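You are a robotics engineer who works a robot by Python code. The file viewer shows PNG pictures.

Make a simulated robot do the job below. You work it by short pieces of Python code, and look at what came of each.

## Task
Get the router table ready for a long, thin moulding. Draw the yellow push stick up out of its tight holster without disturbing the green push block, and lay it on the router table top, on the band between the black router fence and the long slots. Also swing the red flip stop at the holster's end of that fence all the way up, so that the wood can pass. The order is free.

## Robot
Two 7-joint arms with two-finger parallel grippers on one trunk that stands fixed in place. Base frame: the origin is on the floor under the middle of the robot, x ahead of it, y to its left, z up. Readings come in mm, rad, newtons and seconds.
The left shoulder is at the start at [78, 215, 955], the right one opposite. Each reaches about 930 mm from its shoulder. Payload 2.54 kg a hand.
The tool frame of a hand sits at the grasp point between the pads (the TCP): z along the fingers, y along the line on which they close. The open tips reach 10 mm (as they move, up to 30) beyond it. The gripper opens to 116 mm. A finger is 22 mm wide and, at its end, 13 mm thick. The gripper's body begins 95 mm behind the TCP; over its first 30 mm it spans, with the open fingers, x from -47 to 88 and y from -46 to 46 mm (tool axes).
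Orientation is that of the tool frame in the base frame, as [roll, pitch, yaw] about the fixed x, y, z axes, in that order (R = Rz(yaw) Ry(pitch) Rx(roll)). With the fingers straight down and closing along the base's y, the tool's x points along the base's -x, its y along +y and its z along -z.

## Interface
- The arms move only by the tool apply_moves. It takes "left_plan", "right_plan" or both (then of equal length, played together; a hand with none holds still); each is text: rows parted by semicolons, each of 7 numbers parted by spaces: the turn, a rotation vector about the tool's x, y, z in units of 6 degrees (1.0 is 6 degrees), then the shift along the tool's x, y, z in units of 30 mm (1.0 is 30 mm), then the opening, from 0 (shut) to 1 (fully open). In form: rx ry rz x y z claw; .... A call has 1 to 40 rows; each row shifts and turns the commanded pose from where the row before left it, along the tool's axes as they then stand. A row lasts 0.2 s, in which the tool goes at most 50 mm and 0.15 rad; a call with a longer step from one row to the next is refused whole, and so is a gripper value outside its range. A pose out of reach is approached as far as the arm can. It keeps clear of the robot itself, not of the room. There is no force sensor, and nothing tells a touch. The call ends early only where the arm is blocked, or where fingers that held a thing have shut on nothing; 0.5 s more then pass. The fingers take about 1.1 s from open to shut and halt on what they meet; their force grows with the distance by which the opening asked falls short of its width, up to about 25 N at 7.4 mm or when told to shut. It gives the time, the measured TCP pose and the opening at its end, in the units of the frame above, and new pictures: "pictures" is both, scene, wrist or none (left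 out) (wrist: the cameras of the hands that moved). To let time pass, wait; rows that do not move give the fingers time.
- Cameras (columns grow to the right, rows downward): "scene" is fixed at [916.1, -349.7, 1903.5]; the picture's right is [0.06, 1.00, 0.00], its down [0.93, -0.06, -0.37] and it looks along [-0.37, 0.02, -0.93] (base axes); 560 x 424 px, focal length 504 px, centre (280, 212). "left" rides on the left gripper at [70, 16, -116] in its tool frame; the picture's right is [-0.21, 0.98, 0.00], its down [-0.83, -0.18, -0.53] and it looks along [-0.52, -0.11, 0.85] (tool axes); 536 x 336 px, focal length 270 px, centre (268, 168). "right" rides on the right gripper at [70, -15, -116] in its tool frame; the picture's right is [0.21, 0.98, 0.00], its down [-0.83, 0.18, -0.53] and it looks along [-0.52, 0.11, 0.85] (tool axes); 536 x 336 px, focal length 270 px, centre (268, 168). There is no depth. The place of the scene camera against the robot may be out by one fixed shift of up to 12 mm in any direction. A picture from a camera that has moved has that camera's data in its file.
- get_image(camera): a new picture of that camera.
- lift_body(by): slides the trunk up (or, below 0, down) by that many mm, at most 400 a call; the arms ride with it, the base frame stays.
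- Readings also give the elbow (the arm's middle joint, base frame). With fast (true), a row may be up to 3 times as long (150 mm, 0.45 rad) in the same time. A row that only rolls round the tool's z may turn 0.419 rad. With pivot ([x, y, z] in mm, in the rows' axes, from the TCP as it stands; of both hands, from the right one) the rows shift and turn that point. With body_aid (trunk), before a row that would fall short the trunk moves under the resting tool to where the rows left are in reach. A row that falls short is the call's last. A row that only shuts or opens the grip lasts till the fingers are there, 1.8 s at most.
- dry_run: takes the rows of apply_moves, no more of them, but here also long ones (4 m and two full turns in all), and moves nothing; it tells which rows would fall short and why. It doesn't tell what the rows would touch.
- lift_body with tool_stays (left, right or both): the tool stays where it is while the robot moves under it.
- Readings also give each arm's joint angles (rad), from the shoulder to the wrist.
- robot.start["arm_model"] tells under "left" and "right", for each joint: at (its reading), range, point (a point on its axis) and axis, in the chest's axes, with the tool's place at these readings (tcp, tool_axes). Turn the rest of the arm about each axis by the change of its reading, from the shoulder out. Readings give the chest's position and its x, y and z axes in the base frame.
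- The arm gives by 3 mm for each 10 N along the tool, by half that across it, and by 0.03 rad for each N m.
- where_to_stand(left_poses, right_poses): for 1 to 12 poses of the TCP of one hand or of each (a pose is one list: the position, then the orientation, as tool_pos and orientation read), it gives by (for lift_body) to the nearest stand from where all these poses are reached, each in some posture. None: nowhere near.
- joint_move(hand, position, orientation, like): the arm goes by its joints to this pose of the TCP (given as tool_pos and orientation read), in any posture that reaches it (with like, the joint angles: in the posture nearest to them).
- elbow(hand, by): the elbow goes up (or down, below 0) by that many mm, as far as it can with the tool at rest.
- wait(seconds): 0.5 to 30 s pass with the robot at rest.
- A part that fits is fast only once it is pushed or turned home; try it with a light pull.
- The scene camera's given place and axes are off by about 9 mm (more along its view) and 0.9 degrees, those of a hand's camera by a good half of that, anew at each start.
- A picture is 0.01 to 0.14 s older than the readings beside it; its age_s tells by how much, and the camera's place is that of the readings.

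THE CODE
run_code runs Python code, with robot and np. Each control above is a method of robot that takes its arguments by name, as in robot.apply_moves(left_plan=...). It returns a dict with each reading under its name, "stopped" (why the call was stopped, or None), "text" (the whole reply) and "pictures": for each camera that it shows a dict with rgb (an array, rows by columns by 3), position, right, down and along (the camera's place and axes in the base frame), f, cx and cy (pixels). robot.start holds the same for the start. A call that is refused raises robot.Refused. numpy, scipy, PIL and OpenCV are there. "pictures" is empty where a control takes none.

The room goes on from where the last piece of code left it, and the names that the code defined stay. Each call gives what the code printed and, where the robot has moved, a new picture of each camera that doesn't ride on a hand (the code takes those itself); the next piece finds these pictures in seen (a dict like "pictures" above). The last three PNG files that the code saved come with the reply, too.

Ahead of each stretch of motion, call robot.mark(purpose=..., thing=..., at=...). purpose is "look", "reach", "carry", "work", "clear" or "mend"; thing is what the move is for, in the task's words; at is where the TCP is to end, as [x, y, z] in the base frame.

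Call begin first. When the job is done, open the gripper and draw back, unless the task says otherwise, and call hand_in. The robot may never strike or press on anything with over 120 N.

Request:
begin()

```text
The code runs in /workdir/runs/start0.
t: 0.0
left_tool_pos: [475.0, 85.5, 1132.3]
left_orientation: [-3.141, 0.0, -3.141]
left_opening: 115.9
left_joint angles: [2.454, 0.38, -1.705, 1.234, -0.829, 2.011, -2.171]
left_elbow: [292.5, 326.2, 1207.9]
right_tool_pos: [349.0, -208.1, 1161.0]
right_orientation: [3.141, 0.0, -3.142]
right_opening: 116.0
right_joint angles: [-0.091, 2.522, 0.871, 1.56, -0.501, 1.974, -2.405]
right_elbow: [118.5, -407.0, 1245.0]
trunk travel left (down, up): [-191.0, 98.0]
chest position: [47.3, -0.3, 955.0]
chest axes: [[1.0, 0.0, 0.0], [0.0, 1.0, 0.0], [0.0, 0.0, 1.0]]
at 0 s; pictures: scene
```

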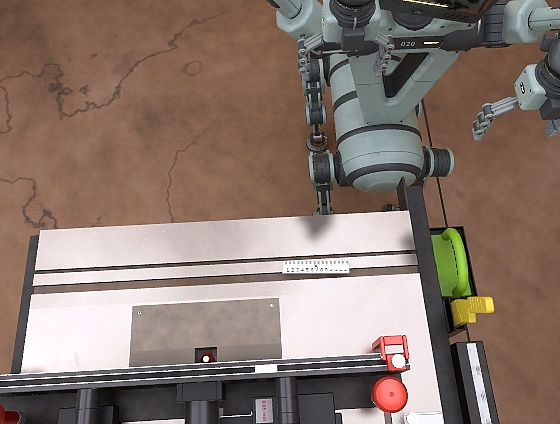

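```python
from PIL import Image
print(robot.start.keys())
print(robot.start['text'])
print(robot.start['arm_model'])
P={}
for c in ['scene','left','right']:
    r=robot.get_image(camera=c)
    p=r['pictures'][c]
    P[c]=p
    print(c,{k:v for k,v in p.items() if k!='rgb'})
    im=Image.fromarray(p['rgb']); im=im.resize((im.width*2,im.height*2),Image.LANCZOS); im.save(f'{c}0.png')
```

```text
dict_keys(['stopped', 'text', 't', 'left_tool_pos', 'left_orientation', 'left_opening', 'left_joint angles', 'left_elbow', 'right_tool_pos', 'right_orientation', 'right_opening', 'right_joint angles', 'right_elbow', 'trunk travel left (down, up)', 'chest position', 'chest axes', 'pictures', 'arm_model'])
t: 0.0
left_tool_pos: [475.0, 85.5, 1132.3]
left_orientation: [-3.141, 0.0, -3.141]
left_opening: 115.9
left_joint angles: [2.454, 0.38, -1.705, 1.234, -0.829, 2.011, -2.171]
left_elbow: [292.5, 326.2, 1207.9]
right_tool_pos: [349.0, -208.1, 1161.0]
right_orientation: [3.141, 0.0, -3.142]
right_opening: 116.0
right_joint angles: [-0.091, 2.522, 0.871, 1.56, -0.501, 1.974, -2.405]
right_elbow: [118.5, -407.0, 1245.0]
trunk travel left (down, up): [-191.0, 98.0]
chest position: [47.3, -0.3, 955.0]
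chest axes: [[1.0, 0.0, 0.0], [0.0, 1.0, 0.0], [0.0, 0.0, 1.0]]
{'left': {'at': [2.45446, 0.37978, -1.70449, 1.23342, -0.82833, 2.00992, -2.17154], 'range': [[-1.15192, 2.96706], [-0.40143, 2.56563], [-2.56563, 2.56563], [0.03491, 2.51327], [-2.86234, 2.86234], [-2.00713, 2.00713], [-3.00197, 3.00197]], 'point': [[30.0, 150.6, 0.0], [30.0, 215.0, 0.0], [91.9, 253.9, 75.4], [242.9, 326.3, 255.3], [307.6, 258.2, 313.8], [426.0, 85.8, 412.3], [426.0, 85.7, 357.3]], 'axis': [[0.0, -1.0, 0.0], [-0.773, 0.0, 0.6344], [-0.5892, -0.3706, -0.718], [0.7348, 0.1238, -0.6669], [-0.5121, 0.746, -0.4258], [0.8245, 0.5658, -0.0004], [-0.0001, 0.0007, 1.0]], 'slides': [False, False, False, False, False, False, False], 'tcp': [426.0, 85.6, 177.3], 'tool_axes': [[-1.0, -0.0007, -0.0001], [-0.0007, 1.0, -0.0007], [0.0001, -0.0007, -1.0]]}, 'right': {'at': [-0.08988, 2.52148, 0.87144, 1.5605, -0.50073, 1.97449, -2.40576], 'range': [[-1.15192, 2.96706], [-0.40143, 2.56563], [-2.56563, 2.56563], [0.03491, 2.51327], [-2.86234, 2.86234], [-2.00713, 2.00713], [-3.00197, 3.00197]], 'point': [[30.0, -150.6, 0.0], [30.0, -215.0, 0.0], [37.7, -276.0, 85.1], [69.2, -406.0, 291.4], [144.7, -350.6, 350.3], [302.3, -208.0, 441.3], [302.4, -208.0, 386.3]], 'axis': [[0.0, -1.0, 0.0], [-0.996, 0.0, 0.0898], [0.0731, -0.5812, 0.8105], [-0.7286, 0.5238, 0.4413], [0.6818, 0.6167, 0.3935], [-0.6708, 0.7416, 0.0], [0.0005, 0.0005, -1.0]], 'slides': [False, False, False, False, False, False, False], 'tcp': [302.5, -207.9, 206.3], 'tool_axes': [[-1.0, 0.0005, -0.0005], [0.0005, 1.0, 0.0005], [0.0005, 0.0005, -1.0]]}}
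scene {'position': array([ 916.1, -349.7, 1903.5]), 'right': array([0.0618, 0.9981, 0.    ]), 'down': array([ 0.9262, -0.0573, -0.3725]), 'along': array([-0.3718,  0.023 , -0.928 ]), 'f': 503.6, 'cx': 280.0, 'cy': 212.0, 'age_s': 0.057}
left {'position': array([ 403.9,  100.4, 1248.6]), 'right': array([ 0.2137,  0.9769, -0.0015]), 'down': array([ 0.8263, -0.1799,  0.5337]), 'along': array([ 0.5211, -0.1152, -0.8457]), 'f': 270.1, 'cx': 268.0, 'cy': 168.0, 'age_s': 0.033}
right {'position': array([ 281.3, -223.5, 1277.4]), 'right': array([-2.121e-01,  9.772e-01,  4.000e-04]), 'down': array([0.8259, 0.179 , 0.5348]), 'along': array([ 0.5225,  0.1138, -0.845 ]), 'f': 270.1, 'cx': 268.0, 'cy': 168.0, 'age_s': 0.028}
at 0 s; pictures: scene0.png, left0.png, right0.png
```

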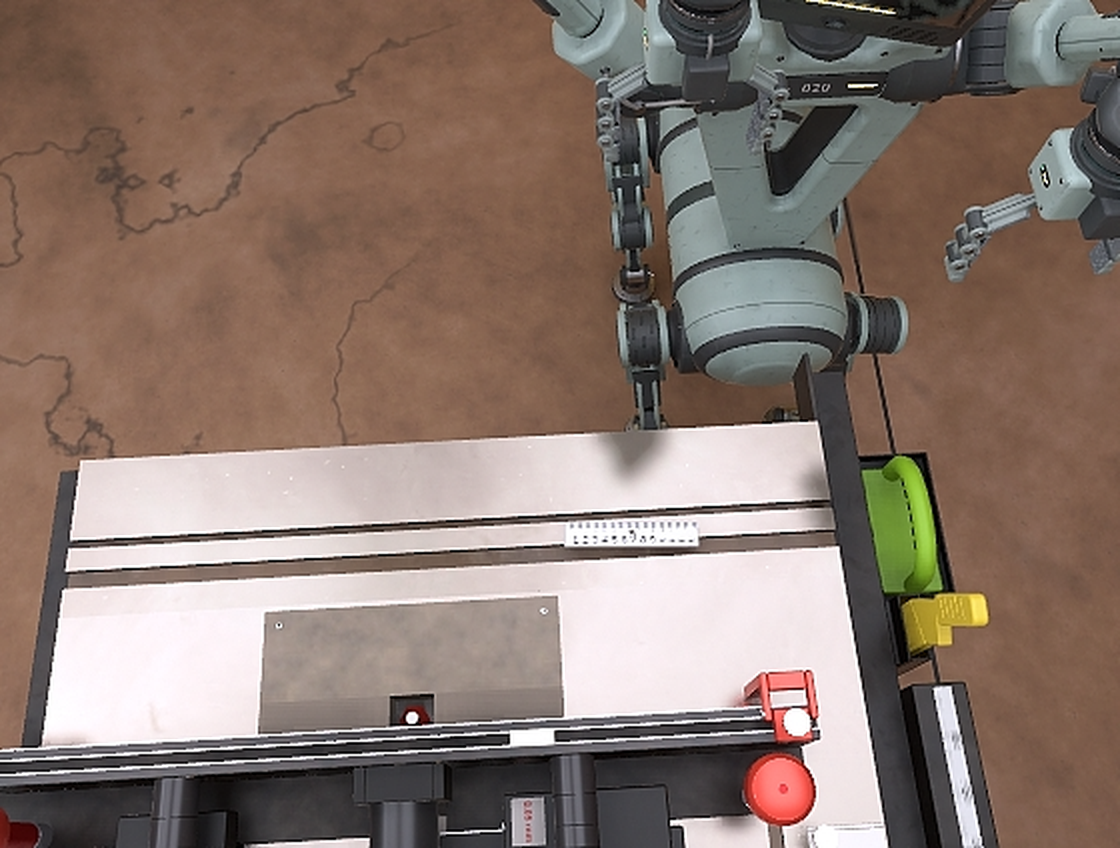

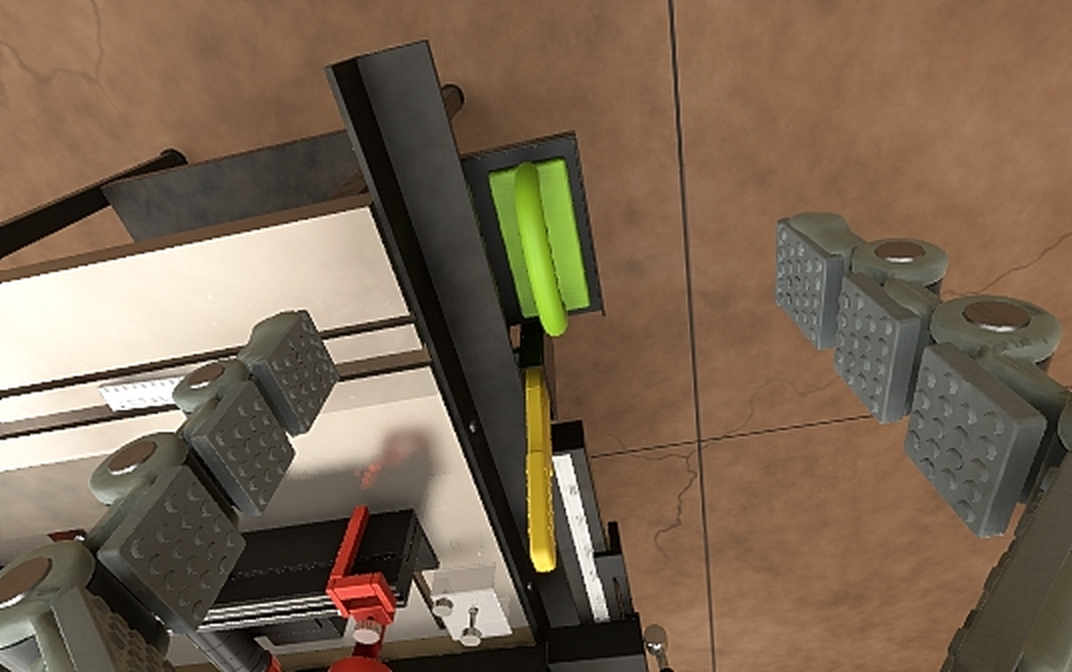

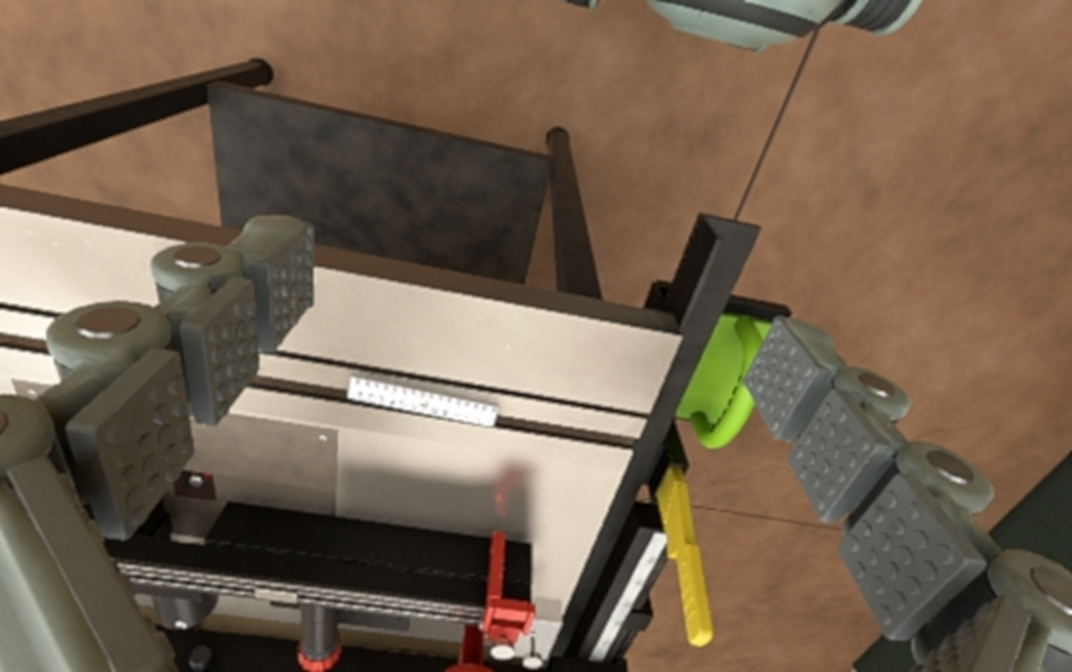

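```python
from PIL import ImageDraw
def crop(p,x0,y0,x1,y1,s,name,grid=10,gamma=1.0):
    a=p['rgb'].astype(float)/255
    a=(a**gamma*255).astype(np.uint8)
    im=Image.fromarray(a).crop((x0,y0,x1,y1)).resize(((x1-x0)*s,(y1-y0)*s),Image.BICUBIC)
    d=ImageDraw.Draw(im)
    for x in range((x0//grid+1)*grid,x1,grid):
        d.line([((x-x0)*s,0),((x-x0)*s,8)],fill=(0,255,255)); d.text(((x-x0)*s+2,8),str(x),fill=(0,255,255))
    for y in range((y0//grid+1)*grid,y1,grid):
        d.line([(0,(y-y0)*s),(8,(y-y0)*s)],fill=(0,255,255)); d.text((10,(y-y0)*s-4),str(y),fill=(0,255,255))
    for x in range((x0//grid+1)*grid,x1,grid):
        for y in range((y0//grid+1)*grid,y1,grid):
            d.point([((x-x0)*s,(y-y0)*s)],fill=(0,255,255)); 
            d.ellipse([(x-x0)*s-1,(y-y0)*s-1,(x-x0)*s+1,(y-y0)*s+1],fill=(0,255,255))
    if name: im.save(name)
    return im
crop(P['scene'],355,270,515,420,7,'a.png')
crop(P['left'],150,160,330,336,6,'b.png',gamma=0.7)
crop(P['right'],210,190,380,336,7,'c.png',gamma=0.7)
```

```text
at 0 s; pictures: a.png, b.png, c.png
```

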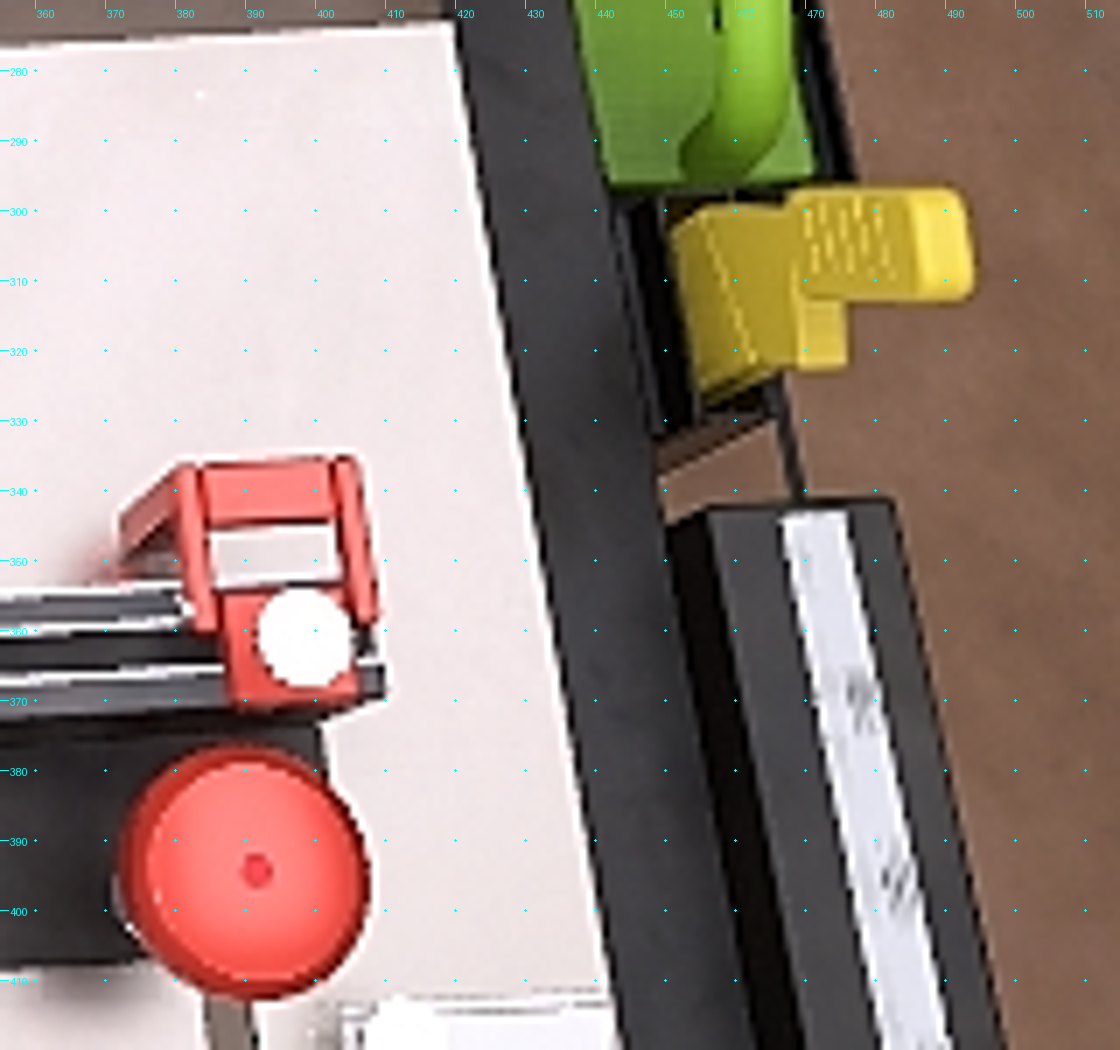

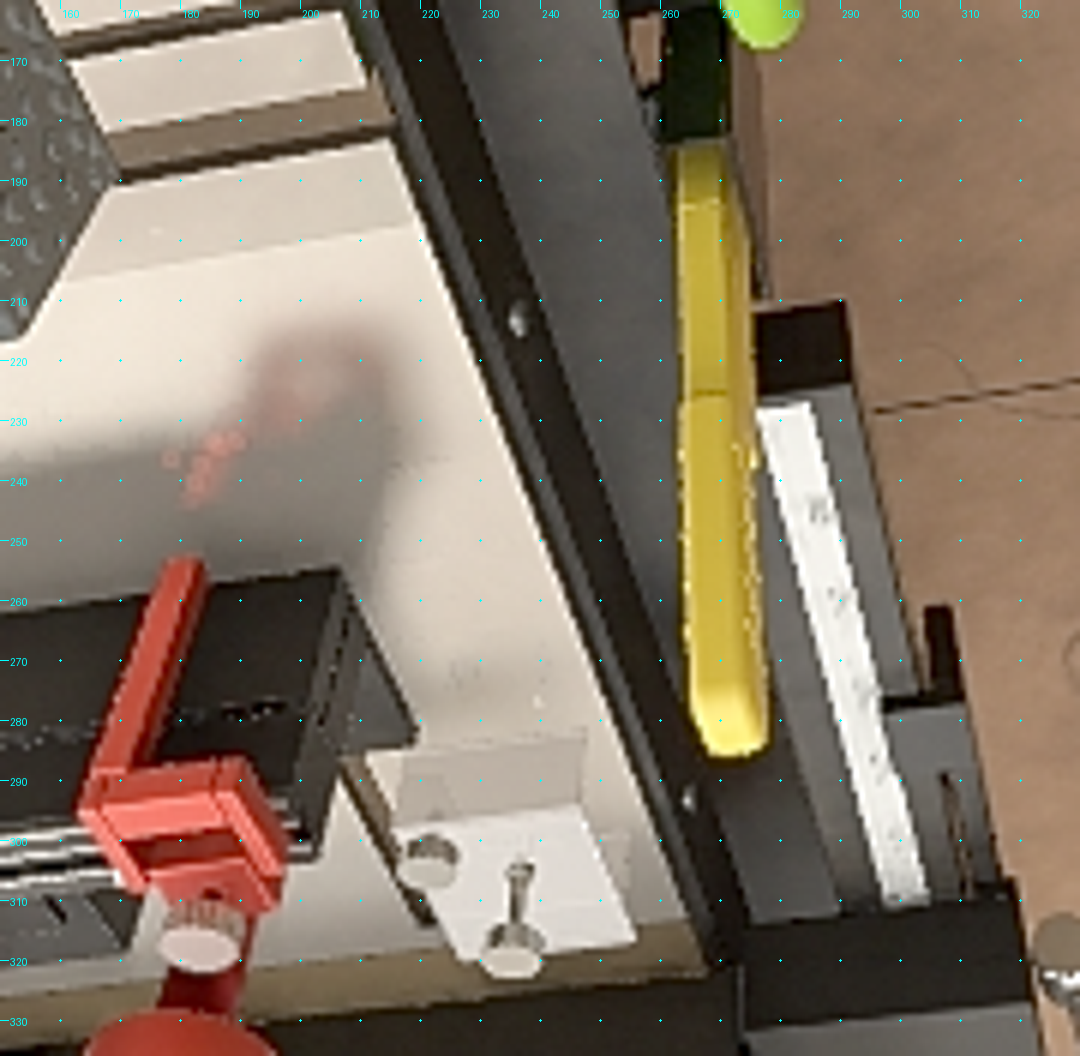

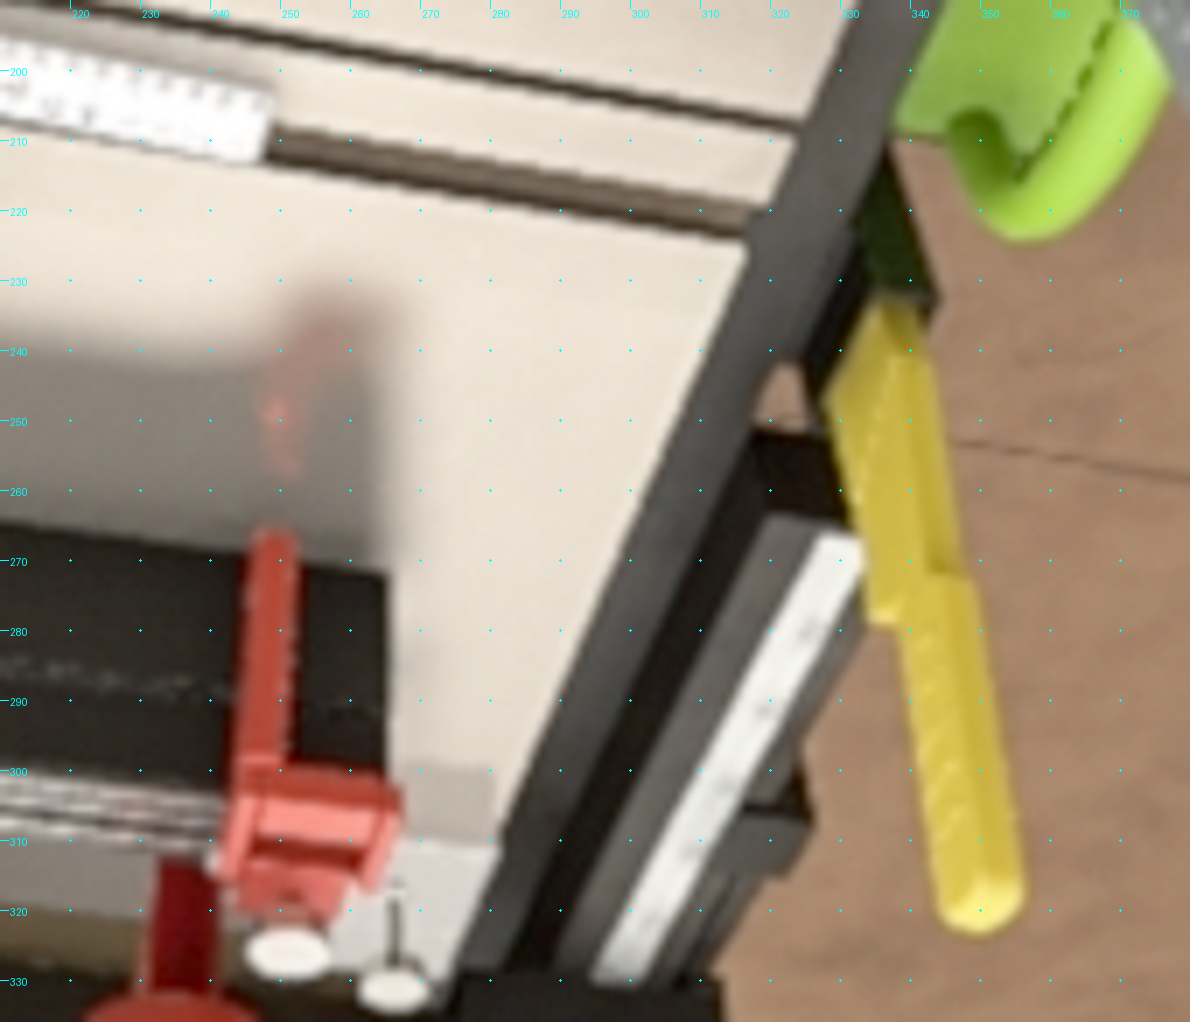

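```python
crop(P['scene'],260,170,480,320,5,'a.png',gamma=1.0)
crop(P['left'],140,10,320,190,6,'b.png',gamma=0.7)
crop(P['right'],150,95,410,245,5,'c.png',gamma=0.7)
```

```text
at 0 s; pictures: a.png, b.png, c.png
```

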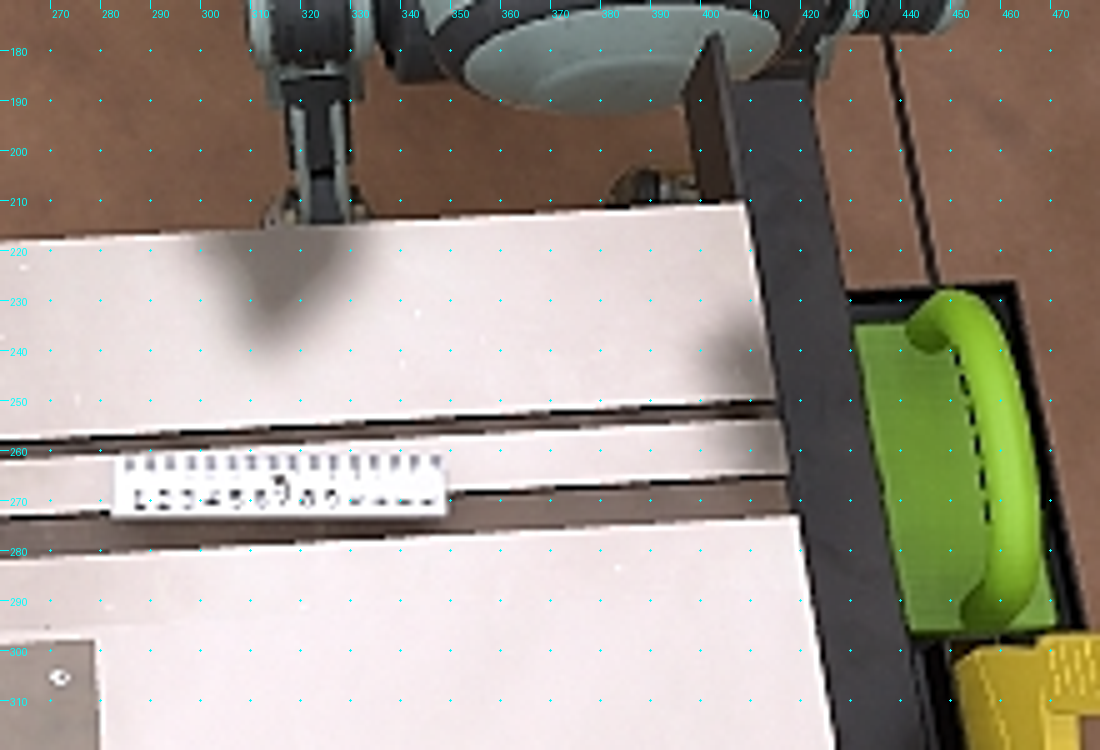

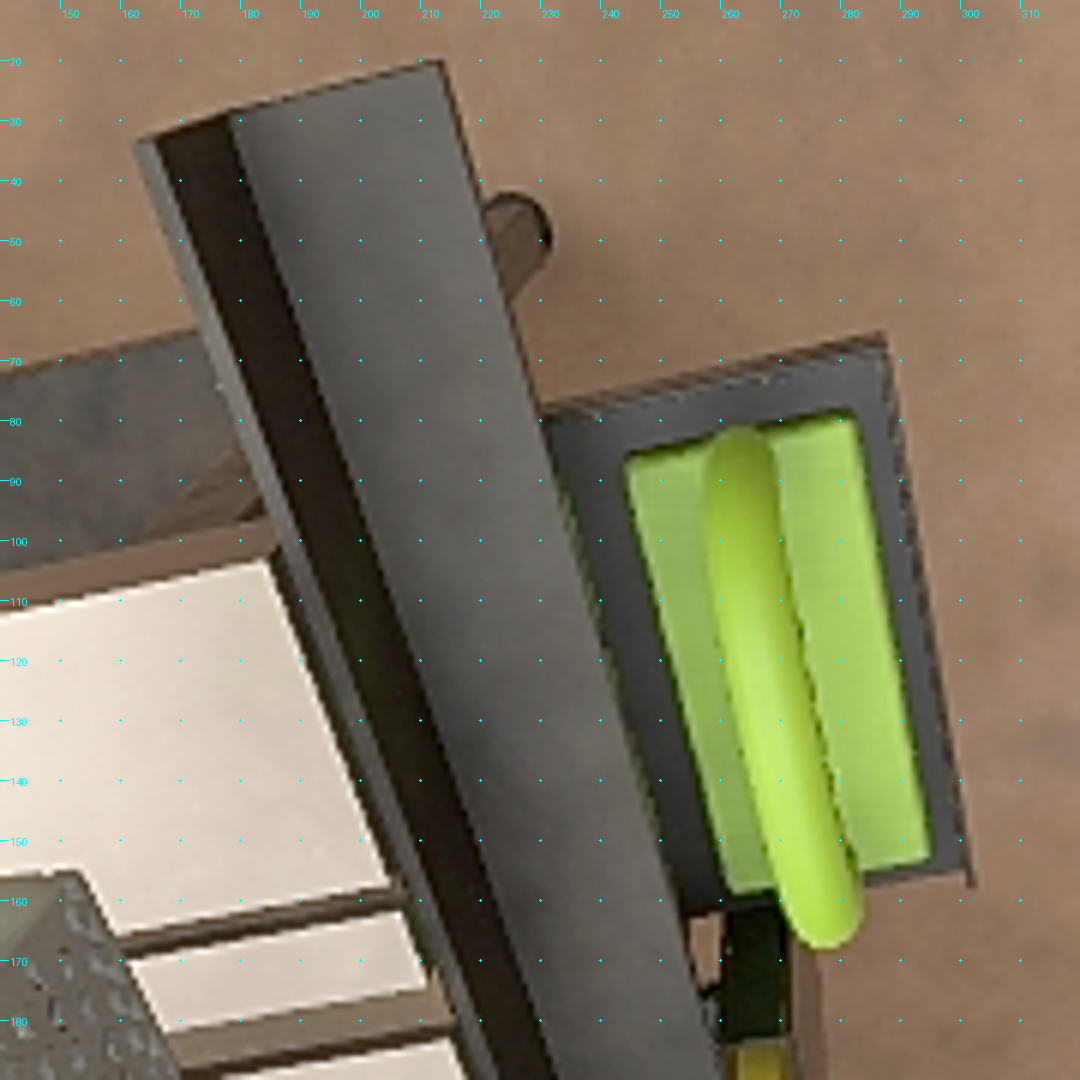

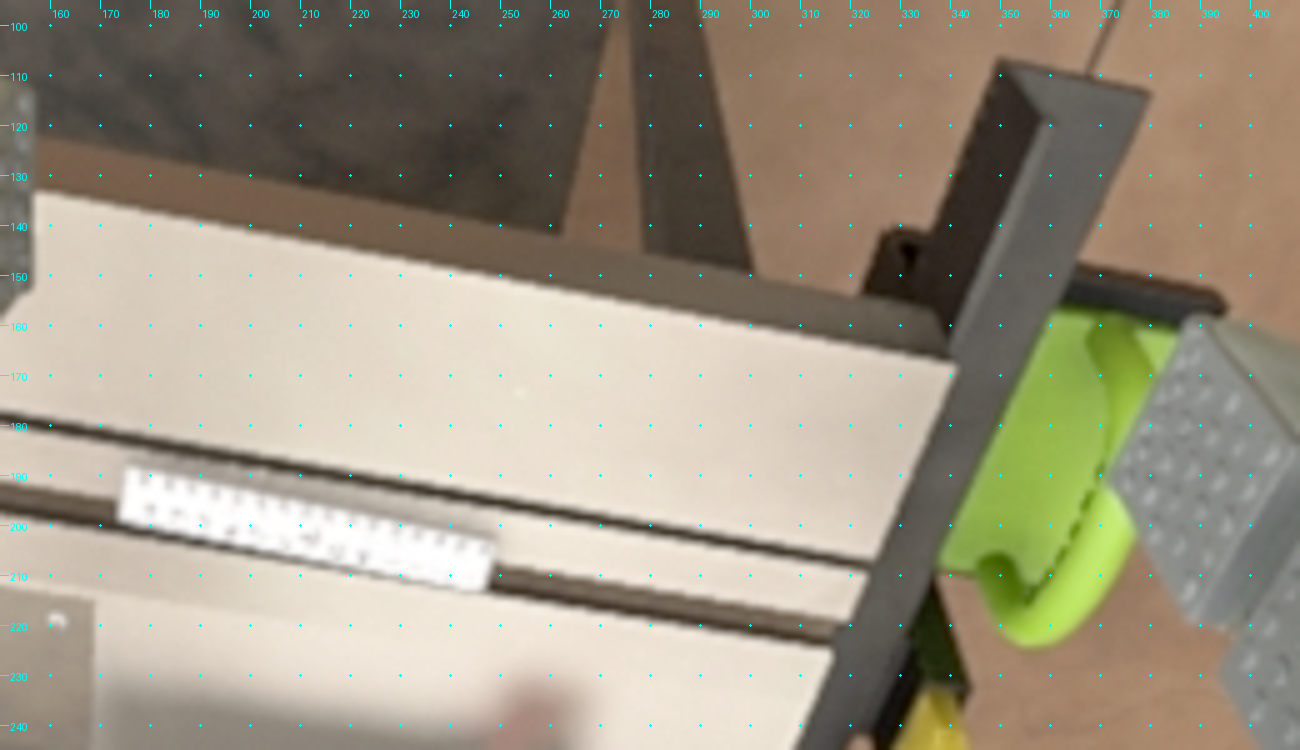

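```python
from scipy.spatial.transform import Rotation as Rot
from scipy.optimize import least_squares
np.set_printoptions(precision=2,suppress=True,linewidth=150)
V={'s0':('scene',P['scene']),'l0':('left',P['left']),'r0':('right',P['right'])}
corr={'scene':np.zeros(6),'left':np.zeros(6),'right':np.zeros(6)}
def cam(v,cr=None):
    c,p=V[v]; cr=cr or corr
    R=np.array([p['right'],p['down'],p['along']]).T
    e=cr[c]
    return np.array(p['position'])+R@e[:3], R@Rot.from_rotvec(e[3:]).as_matrix(), p['f'],p['cx'],p['cy']
def proj(v,X,cr=None):
    o,R,f,cx,cy=cam(v,cr); q=(np.asarray(X,float)-o)@R
    return np.stack([cx+f*q[...,0]/q[...,2],cy+f*q[...,1]/q[...,2]],-1)
def ray(v,uv,cr=None):
    o,R,f,cx,cy=cam(v,cr); d=R@np.array([(uv[0]-cx)/f,(uv[1]-cy)/f,1]); return o,d/np.linalg.norm(d)
def tri(ob,cr=None):
    A=np.zeros((3,3));b=np.zeros(3)
    for v,uv in ob.items():
        o,d=ray(v,uv,cr); M=np.eye(3)-np.outer(d,d); A+=M;b+=M@o
    return np.linalg.solve(A,b)
def onplane(v,uv,val,ax=2):
    o,d=ray(v,uv); return o+d*(val-o[ax])/d[ax]
obs={
'tabcorner':{'s0':(408.7,210.5),'l0':(184.7,103.2),'r0':(341,167.5)},
'bandcorner':{'s0':(419.4,273.3),'l0':(214.7,183),'r0':(316.8,224.8)},
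'slot1':{'s0':(415,249.5),'l0':(205,157.5),'r0':(324.7,207.5)},
'knob':{'s0':(398.5,361),'l0':(183.3,318),'r0':(251.2,326.2)},
'sticktop':{'s0':(489.7,304.7),'l0':(271.5,281.5),'r0':(350.3,319.5)},
'rulerA':{'s0':(349.3,273),'r0':(247.5,213.3)},
'rulerB':{'s0':(282.2,273.8),'r0':(173.5,199)},
'screw':{'s0':(271.8,305.3),'r0':(161.5,219)},
'plate':{'s0':(279,298),'r0':(169,215)},
'stripA':{'s0':(475.8,343),'l0':(284.7,227)},
'stripB':{'s0':(466.5,343.3),'l0':(275.7,228.2),'r0':(327,266)},
'stopNR':{'s0':(380.3,336.5),'l0':(163.2,294.2),'r0':(242.7,302.5)},
'stopNL':{'s0':(405.7,335.2),'l0':(191.5,290.3),'r0':(267.3,306)},
'fenceend':{'l0':(206.5,254.7),'r0':(265.2,272)},
'railL':{'s0':(422.3,185.5),'l0':(213.5,20),'r0':(380.3,113.5)},
'greenFL':{'s0':(471.3,295),'l0':(295,152.7)},
'knob2':{'l0':(235.5,319.8),'r0':(266,331.3)},
'stoptip':{'l0':(180.5,252.8),'r0':(249,265.7),'s0':(373,343.3)},
}
def BA(obs,verbose=True,extra=None):
    names=list(obs); X0=np.array([tri(obs[n]) for n in names]); cs=['scene','left','right']
    sig={'scene':np.array([7,7,9,.011,.011,.011]),'left':np.array([3,3,4,.006,.006,.006]),'right':np.array([3,3,4,.006,.006,.006])}
    def f(x):
        cr={c:x[6*i:6*i+6] for i,c in enumerate(cs)}; X=x[18:].reshape(-1,3); r=[]
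        for n,Xi in zip(names,X):
            for v,uv in obs[n].items(): r+=list((proj(v,Xi,cr)-uv)/0.5)
        for c in cs: r+=list(cr[c]/sig[c])
        if extra: r+=list(extra(dict(zip(names,X)),cr))
        return np.array(r)
    s=least_squares(f,np.r_[np.concatenate([corr[c] for c in cs]),X0.ravel()],x_scale='jac',loss='soft_l1',f_scale=2)
    for i,c in enumerate(cs): corr[c]=s.x[6*i:6*i+6]
    X=dict(zip(names,s.x[18:].reshape(-1,3)))
    if verbose:
        for c in cs: print(c,corr[c][:3],np.degrees(corr[c][3:]))
        for n in names: print(n,X[n],{v:list(np.round(proj(v,X[n])-uv,1).tolist()) for v,uv in obs[n].items()})
    return X
for n in obs: print(n,tri(obs[n]))
def ex(X,cr):
    zs=np.array([X[n][2] for n in ['tabcorner','bandcorner','slot1','plate','screw']]); return (zs-zs.mean())/0.5
X=BA(obs,extra=ex)
```

```text
tabcorner [508.65 -41.16 865.16]
bandcorner [653.05 -41.9  865.92]
slot1 [601.04 -42.06 868.04]
knob [ 838.77 -140.34  988.23]
sticktop [753.76  35.06 999.86]
rulerA [ 648.75 -186.03  867.43]
rulerB [ 641.75 -329.83  869.27]
screw [ 705.84 -354.79  863.04]
plate [ 691.44 -339.43  863.09]
stripA [803.47  53.39 845.3 ]
stripB [801.69  36.07 843.68]
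stopNR [ 792.5  -164.5   969.11]
stopNL [ 794.08 -115.34  967.95]
fenceend [ 807.34 -115.93  879.19]
railL [418.25  21.1  795.27]
greenFL [686.65 100.99 754.67]
knob2 [938.74 -85.71 943.41]
stoptip [ 793.44 -159.6   879.64]
scene [1.02 0.38 5.3 ] [ 0.53 -0.26 -0.09]
left [1.22 0.46 0.74] [ 0.    0.08 -0.08]
right [-1.07 -0.46 -1.95] [-0.05 -0.07  0.14]
tabcorner [504.72 -43.14 871.56] {'s0': [0.3, -0.3], 'l0': [-0.3, 0.1], 'r0': [0.1, 0.2]}
bandcorner [647.48 -43.96 871.77] {'s0': [-0.1, -0.4], 'l0': [0.4, -0.0], 'r0': [-0.4, 0.2]}
slot1 [596.3  -43.91 872.01] {'s0': [0.4, 0.2], 'l0': [0.1, 0.2], 'r0': [-0.4, -1.1]}
knob [ 832.42 -141.19  991.49] {'s0': [-0.0, -0.1], 'l0': [0.2, 0.0], 'r0': [-0.2, 0.0]}
sticktop [ 747.04   32.44 1004.05] {'s0': [-0.0, -0.1], 'l0': [0.2, -0.1], 'r0': [-0.2, 0.2]}
rulerA [ 640.44 -189.88  877.48] {'s0': [0.7, -0.0], 'r0': [-0.6, -0.2]}
rulerB [ 633.92 -331.58  878.2 ] {'s0': [-0.2, -0.0], 'r0': [0.1, 0.1]}
screw [ 697.29 -356.18  871.76] {'s0': [0.1, -0.0], 'r0': [-0.1, 0.0]}
plate [ 683.06 -341.06  871.79] {'s0': [-0.1, -0.0], 'r0': [0.1, 0.0]}
stripA [794.11  51.73 851.77] {'s0': [-0.3, -0.1], 'l0': [0.3, 0.1]}
stripB [793.65  33.07 850.61] {'s0': [-0.4, 0.0], 'l0': [0.2, -0.2], 'r0': [0.1, 0.4]}
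stopNR [ 786.65 -165.13  972.49] {'s0': [-1.0, 0.0], 'l0': [0.1, -0.1], 'r0': [0.9, 0.3]}
stopNL [ 787.76 -116.34  971.55] {'s0': [0.4, 0.4], 'l0': [-1.0, 0.1], 'r0': [0.5, -0.4]}
fenceend [ 814.34 -116.86  874.53] {'l0': [-0.0, 0.0], 'r0': [0.0, -0.0]}
railL [415.1   17.92 802.16] {'s0': [-0.6, 0.1], 'l0': [0.1, 0.1], 'r0': [0.4, 0.0]}
greenFL [678.2   97.78 764.9 ] {'s0': [0.2, 0.1], 'l0': [-0.2, -0.1]}
knob2 [948.56 -86.45 939.19] {'l0': [-0.0, -0.1], 'r0': [-0.0, 0.1]}
stoptip [ 787.01 -160.35  884.3 ] {'l0': [-0.3, -0.1], 'r0': [-0.3, -0.2], 's0': [0.7, 0.1]}
at 0 s; pictures: none, as the robot has not moved
```

```python
import cv2
def rect(v,ax,val,ur,vr,s=3,gamma=1.0,grid=20):
    # plane ax=val ; horizontal u, vertical w
    if ax==1: 
        us=np.arange(ur[0],ur[1],1/s); ws=np.arange(vr[1],vr[0],-1/s); U,W=np.meshgrid(us,ws); Q=np.stack([U,np.full_like(U,val),W],-1)
        f=lambda u,w:((u-ur[0])*s,(vr[1]-w)*s)
    elif ax==0:
        us=np.arange(ur[0],ur[1],1/s); ws=np.arange(vr[1],vr[0],-1/s); U,W=np.meshgrid(us,ws); Q=np.stack([np.full_like(U,val),U,W],-1)
        f=lambda u,w:((u-ur[0])*s,(vr[1]-w)*s)
    else: # u=y, w=x (down)
        us=np.arange(ur[0],ur[1],1/s); ws=np.arange(vr[0],vr[1],1/s); U,W=np.meshgrid(us,ws); Q=np.stack([W,U,np.full_like(U,val)],-1)
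        f=lambda u,w:((u-ur[0])*s,(w-vr[0])*s)
    uv=proj(v,Q)-0.5
    a=((V[v][1]['rgb']/255.)**gamma*255).astype(np.uint8)
    im=Image.fromarray(cv2.remap(a,uv[...,0].astype(np.float32),uv[...,1].astype(np.float32),cv2.INTER_CUBIC))
    d=ImageDraw.Draw(im)
    for u in range(int(np.ceil(ur[0]/grid))*grid,int(ur[1]),grid):
        d.text((f(u,0)[0]+2,2),str(u),fill=(0,255,255))
        for w in range(int(np.ceil(vr[0]/grid))*grid,int(vr[1]),grid):
            x,y=f(u,w); d.ellipse([x-1,y-1,x+1,y+1],fill=(0,200,255))
    for w in range(int(np.ceil(vr[0]/grid))*grid,int(vr[1]),grid): d.text((2,f(0,w)[1]-4),str(w),fill=(0,255,255))
    return im
def hcat(ims,name):
    W=sum(i.width for i in ims);H=max(i.height for i in ims); o=Image.new('RGB',(W,H));x=0
    for i in ims: o.paste(i,(x,0)); x+=i.width
    o.save(name)
hcat([rect('s0',1,25,(640,820),(720,1040),3,0.6),rect('r0',1,25,(640,820),(720,1040),3,0.6)],'a.png')
rect('s0',2,872,(-950,150),(450,950),1.3,1.0,50).save('b.png')
hcat([rect('s0',2,972,(-200,-80),(760,930),4,1),rect('l0',2,972,(-200,-80),(760,930),4,1),rect('l0',1,-116,(760,880),(860,1030),4,0.8)],'c.png')
```

```text
at 0 s; pictures: a.png, b.png, c.png
```

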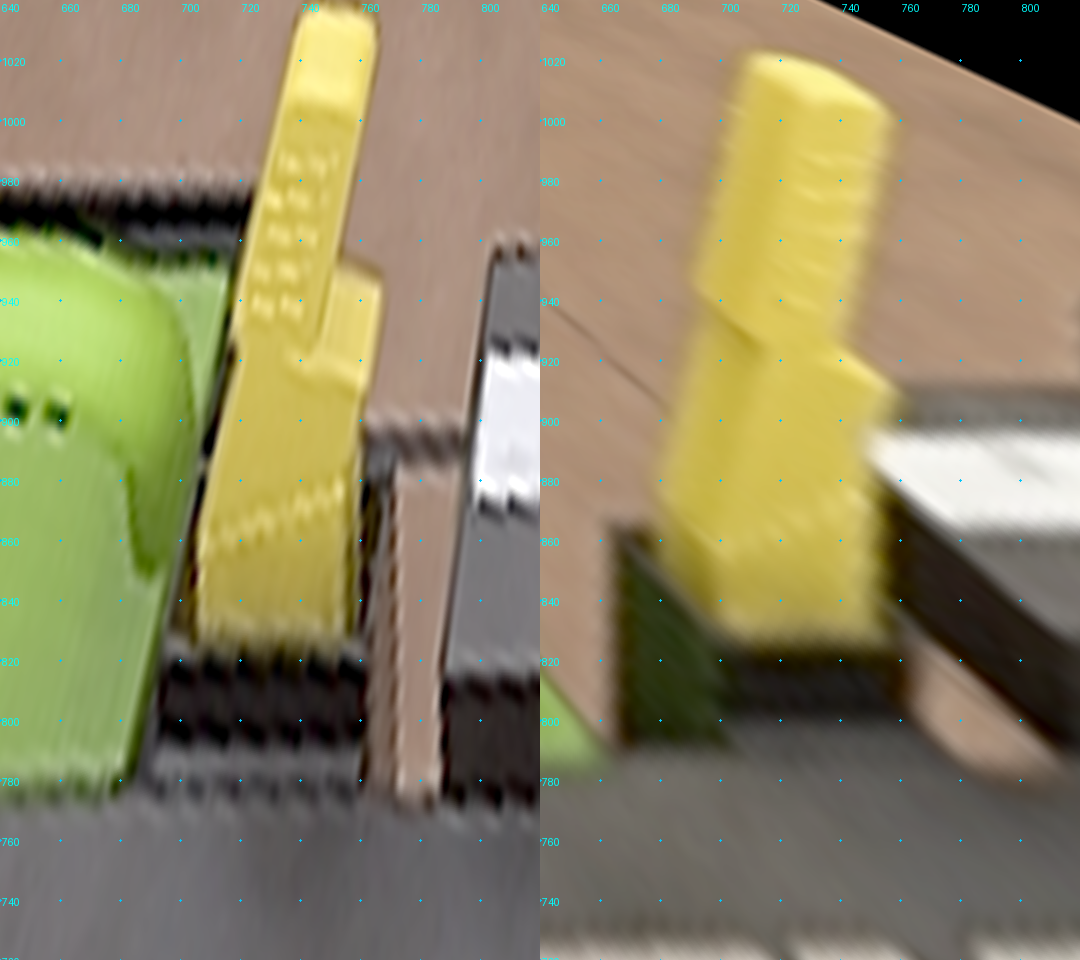

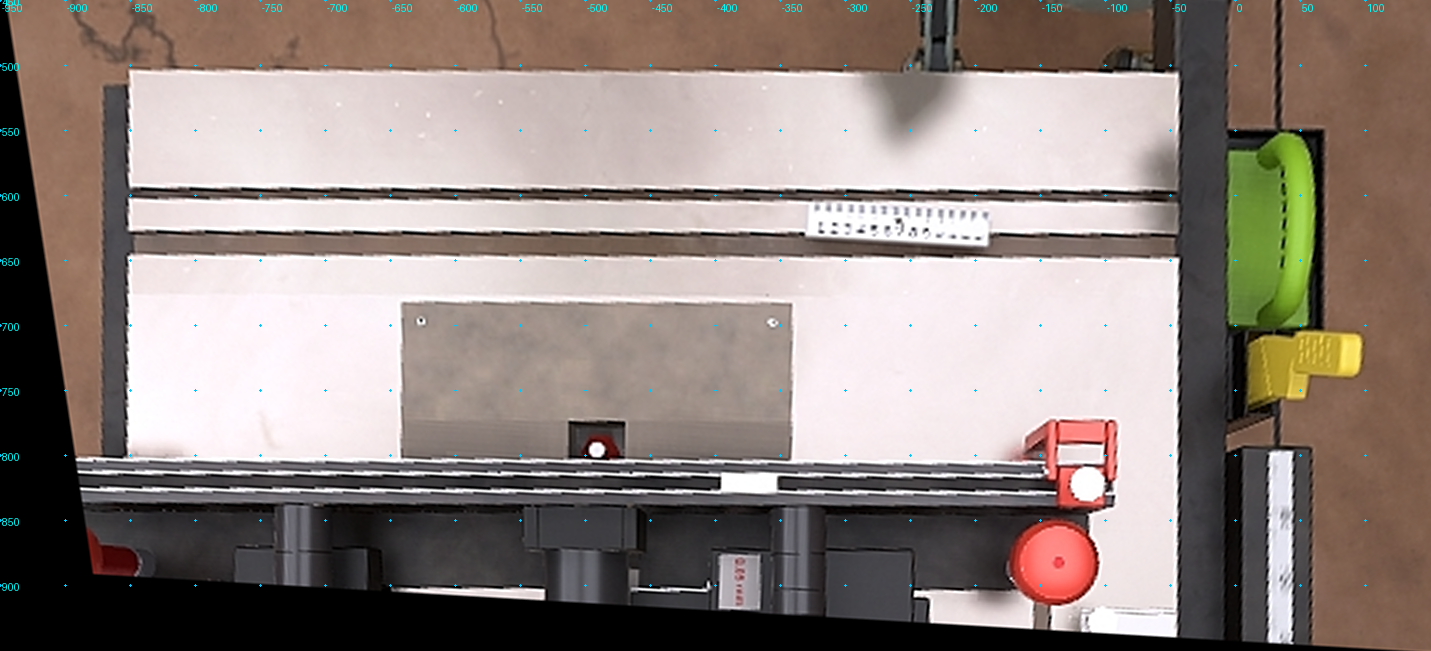

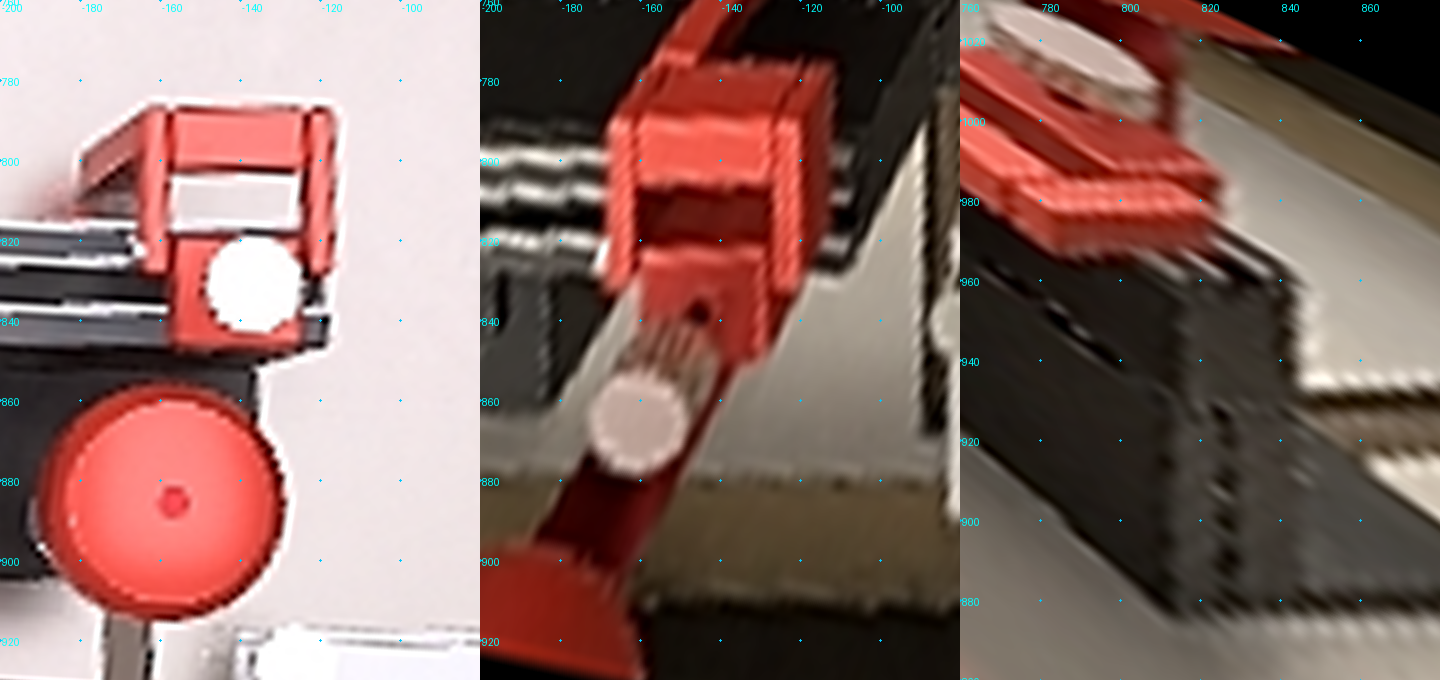

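```python
def Rof(o): return Rot.from_euler('xyz',o).as_matrix()
def eul(R): return Rot.from_matrix(R).as_euler('xyz')
def pose(p,R): return [float(a) for a in p]+[float(a) for a in eul(R)]
def graspR(th,tilt=11.5,side=-1):
    th=np.radians(th);t=np.radians(tilt)
    Lh=np.array([np.sin(t),0,np.cos(t)])
    z=np.array([0,side,0])*np.cos(th)-Lh*np.sin(th)
    x=Lh*np.cos(th)+np.array([0,side,0])*np.sin(th)
    return np.array([x,np.cross(z,x),z]).T
Rflip=np.array([[-1,0,0],[0,0,1],[0,1,0.]])
G=np.array([738,32.5,960.])
for th in [0,5,10,15]:
    R=graspR(th); p=G-20*R[:,2]
    Rf=Rflip@R
    out=[]
    for ps in [[pose(p,R),pose(p+[0,0,130],R)],[pose(p,R),pose(p+[0,0,180],R)]]+[[pose(np.array([x,y,881])-20*Rf[:,2],Rf)] for x,y in [(700,-110),(715,-110),(700,-140)]]:
        out.append(robot.where_to_stand(left_poses=ps)['text'])
    print(th,out)
crop(P['left'],30,140,190,320,6,'a.png',gamma=0.8)
crop(P['left'],375,95,536,275,6,'b.png',gamma=0.8)
crop(P['scene'],280,0,560,150,4,'c.png',gamma=0.8)
```

```text
0 ['by: None', 'by: None', 'by: None', 'by: None', 'by: None']
5 ['by: None', 'by: None', 'by: None', 'by: None', 'by: None']
10 ['by: None', 'by: None', 'by: None', 'by: None', 'by: None']
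15 ['by: None', 'by: None', 'by: None', 'by: None', 'by: None']
at 0 s; pictures: scene, a.png, b.png, c.png
```

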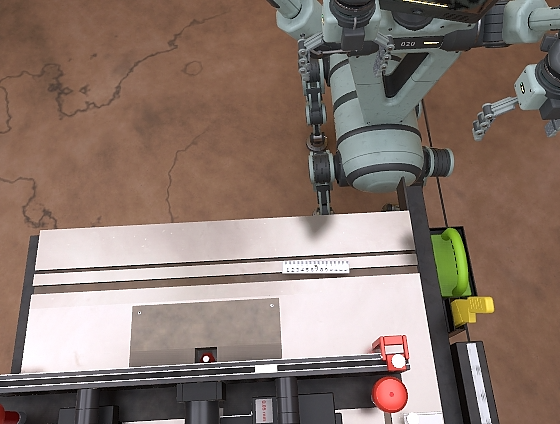

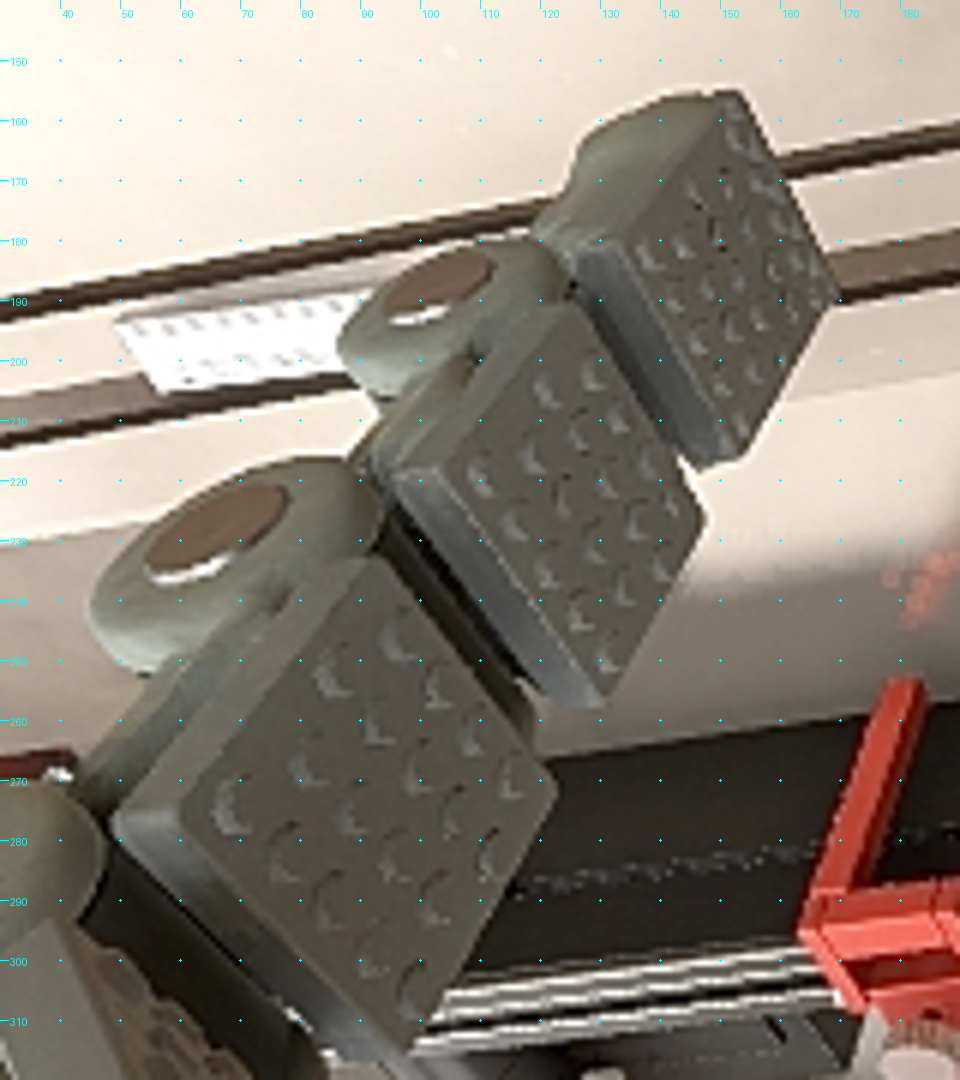

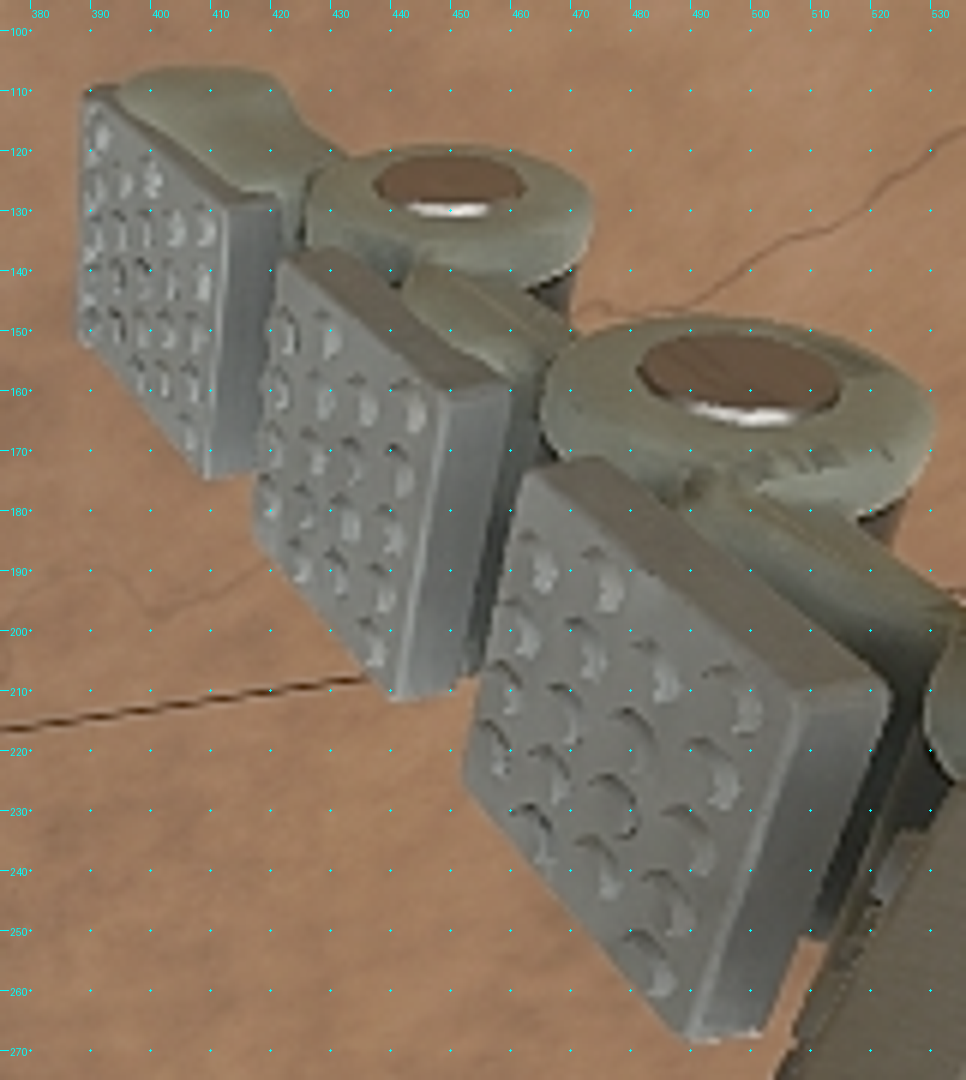

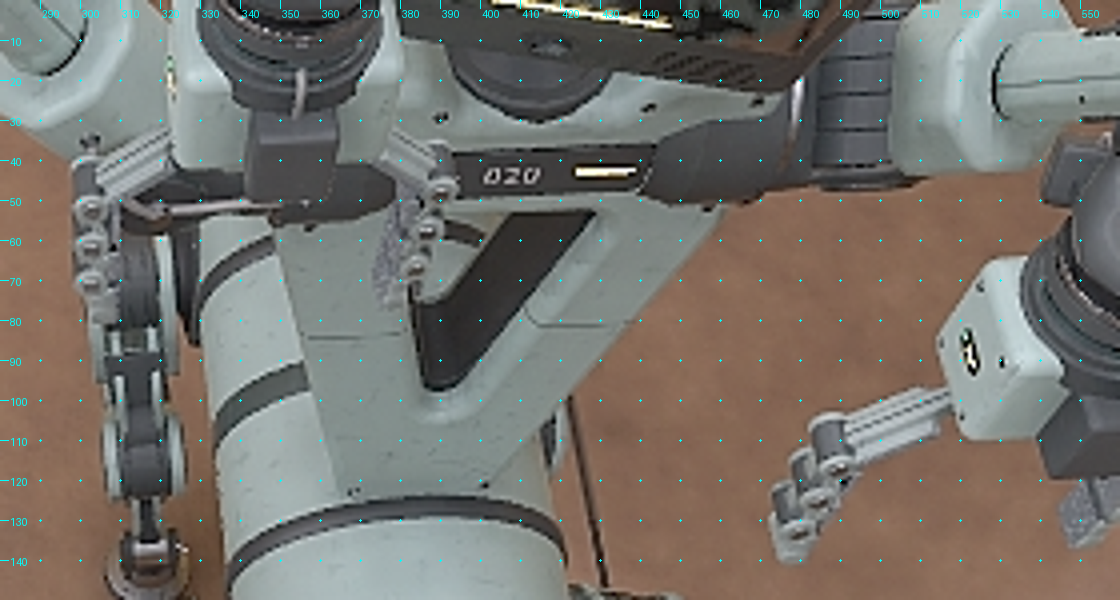

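```python
S=robot.start
cur={h:(np.array(S[h+'_tool_pos']),Rof(S[h+'_orientation'])) for h in ['left','right']}
grip={'left':1.0,'right':1.0}
def rows(h,path,start=None):
    p,R=start or cur[h]; out=[]
    for q,Q,g in path:
        rv=Rot.from_matrix(R.T@Q).as_rotvec()/np.radians(6); sh=R.T@(np.asarray(q)-p)/30
        out.append(' '.join(f'{a:.5f}' for a in [*rv,*sh,g])); p,R=np.asarray(q,float),Q
    return '; '.join(out)
print(robot.where_to_stand(left_poses=[pose(*cur['left'])]))
R=graspR(10)
for x in [560,600,640,660,680,700,720,738]:
    print(x,robot.where_to_stand(left_poses=[pose([x,52,965],R)])['text'])
print(robot.dry_run(left_plan=rows('left',[(G-20*R[:,2],R,1)]))['text'])
```

```text
{'stopped': None, 'text': 'by: 0.0', 'by': 0.0, 'pictures': {}}
560 by: 0.0
600 by: 0.0
640 by: 0.0
660 by: 0.0
680 by: 0.0
700 by: 0.0
720 by: 0.0
738 by: None
every row is in reach
at 0 s; pictures: scene
```

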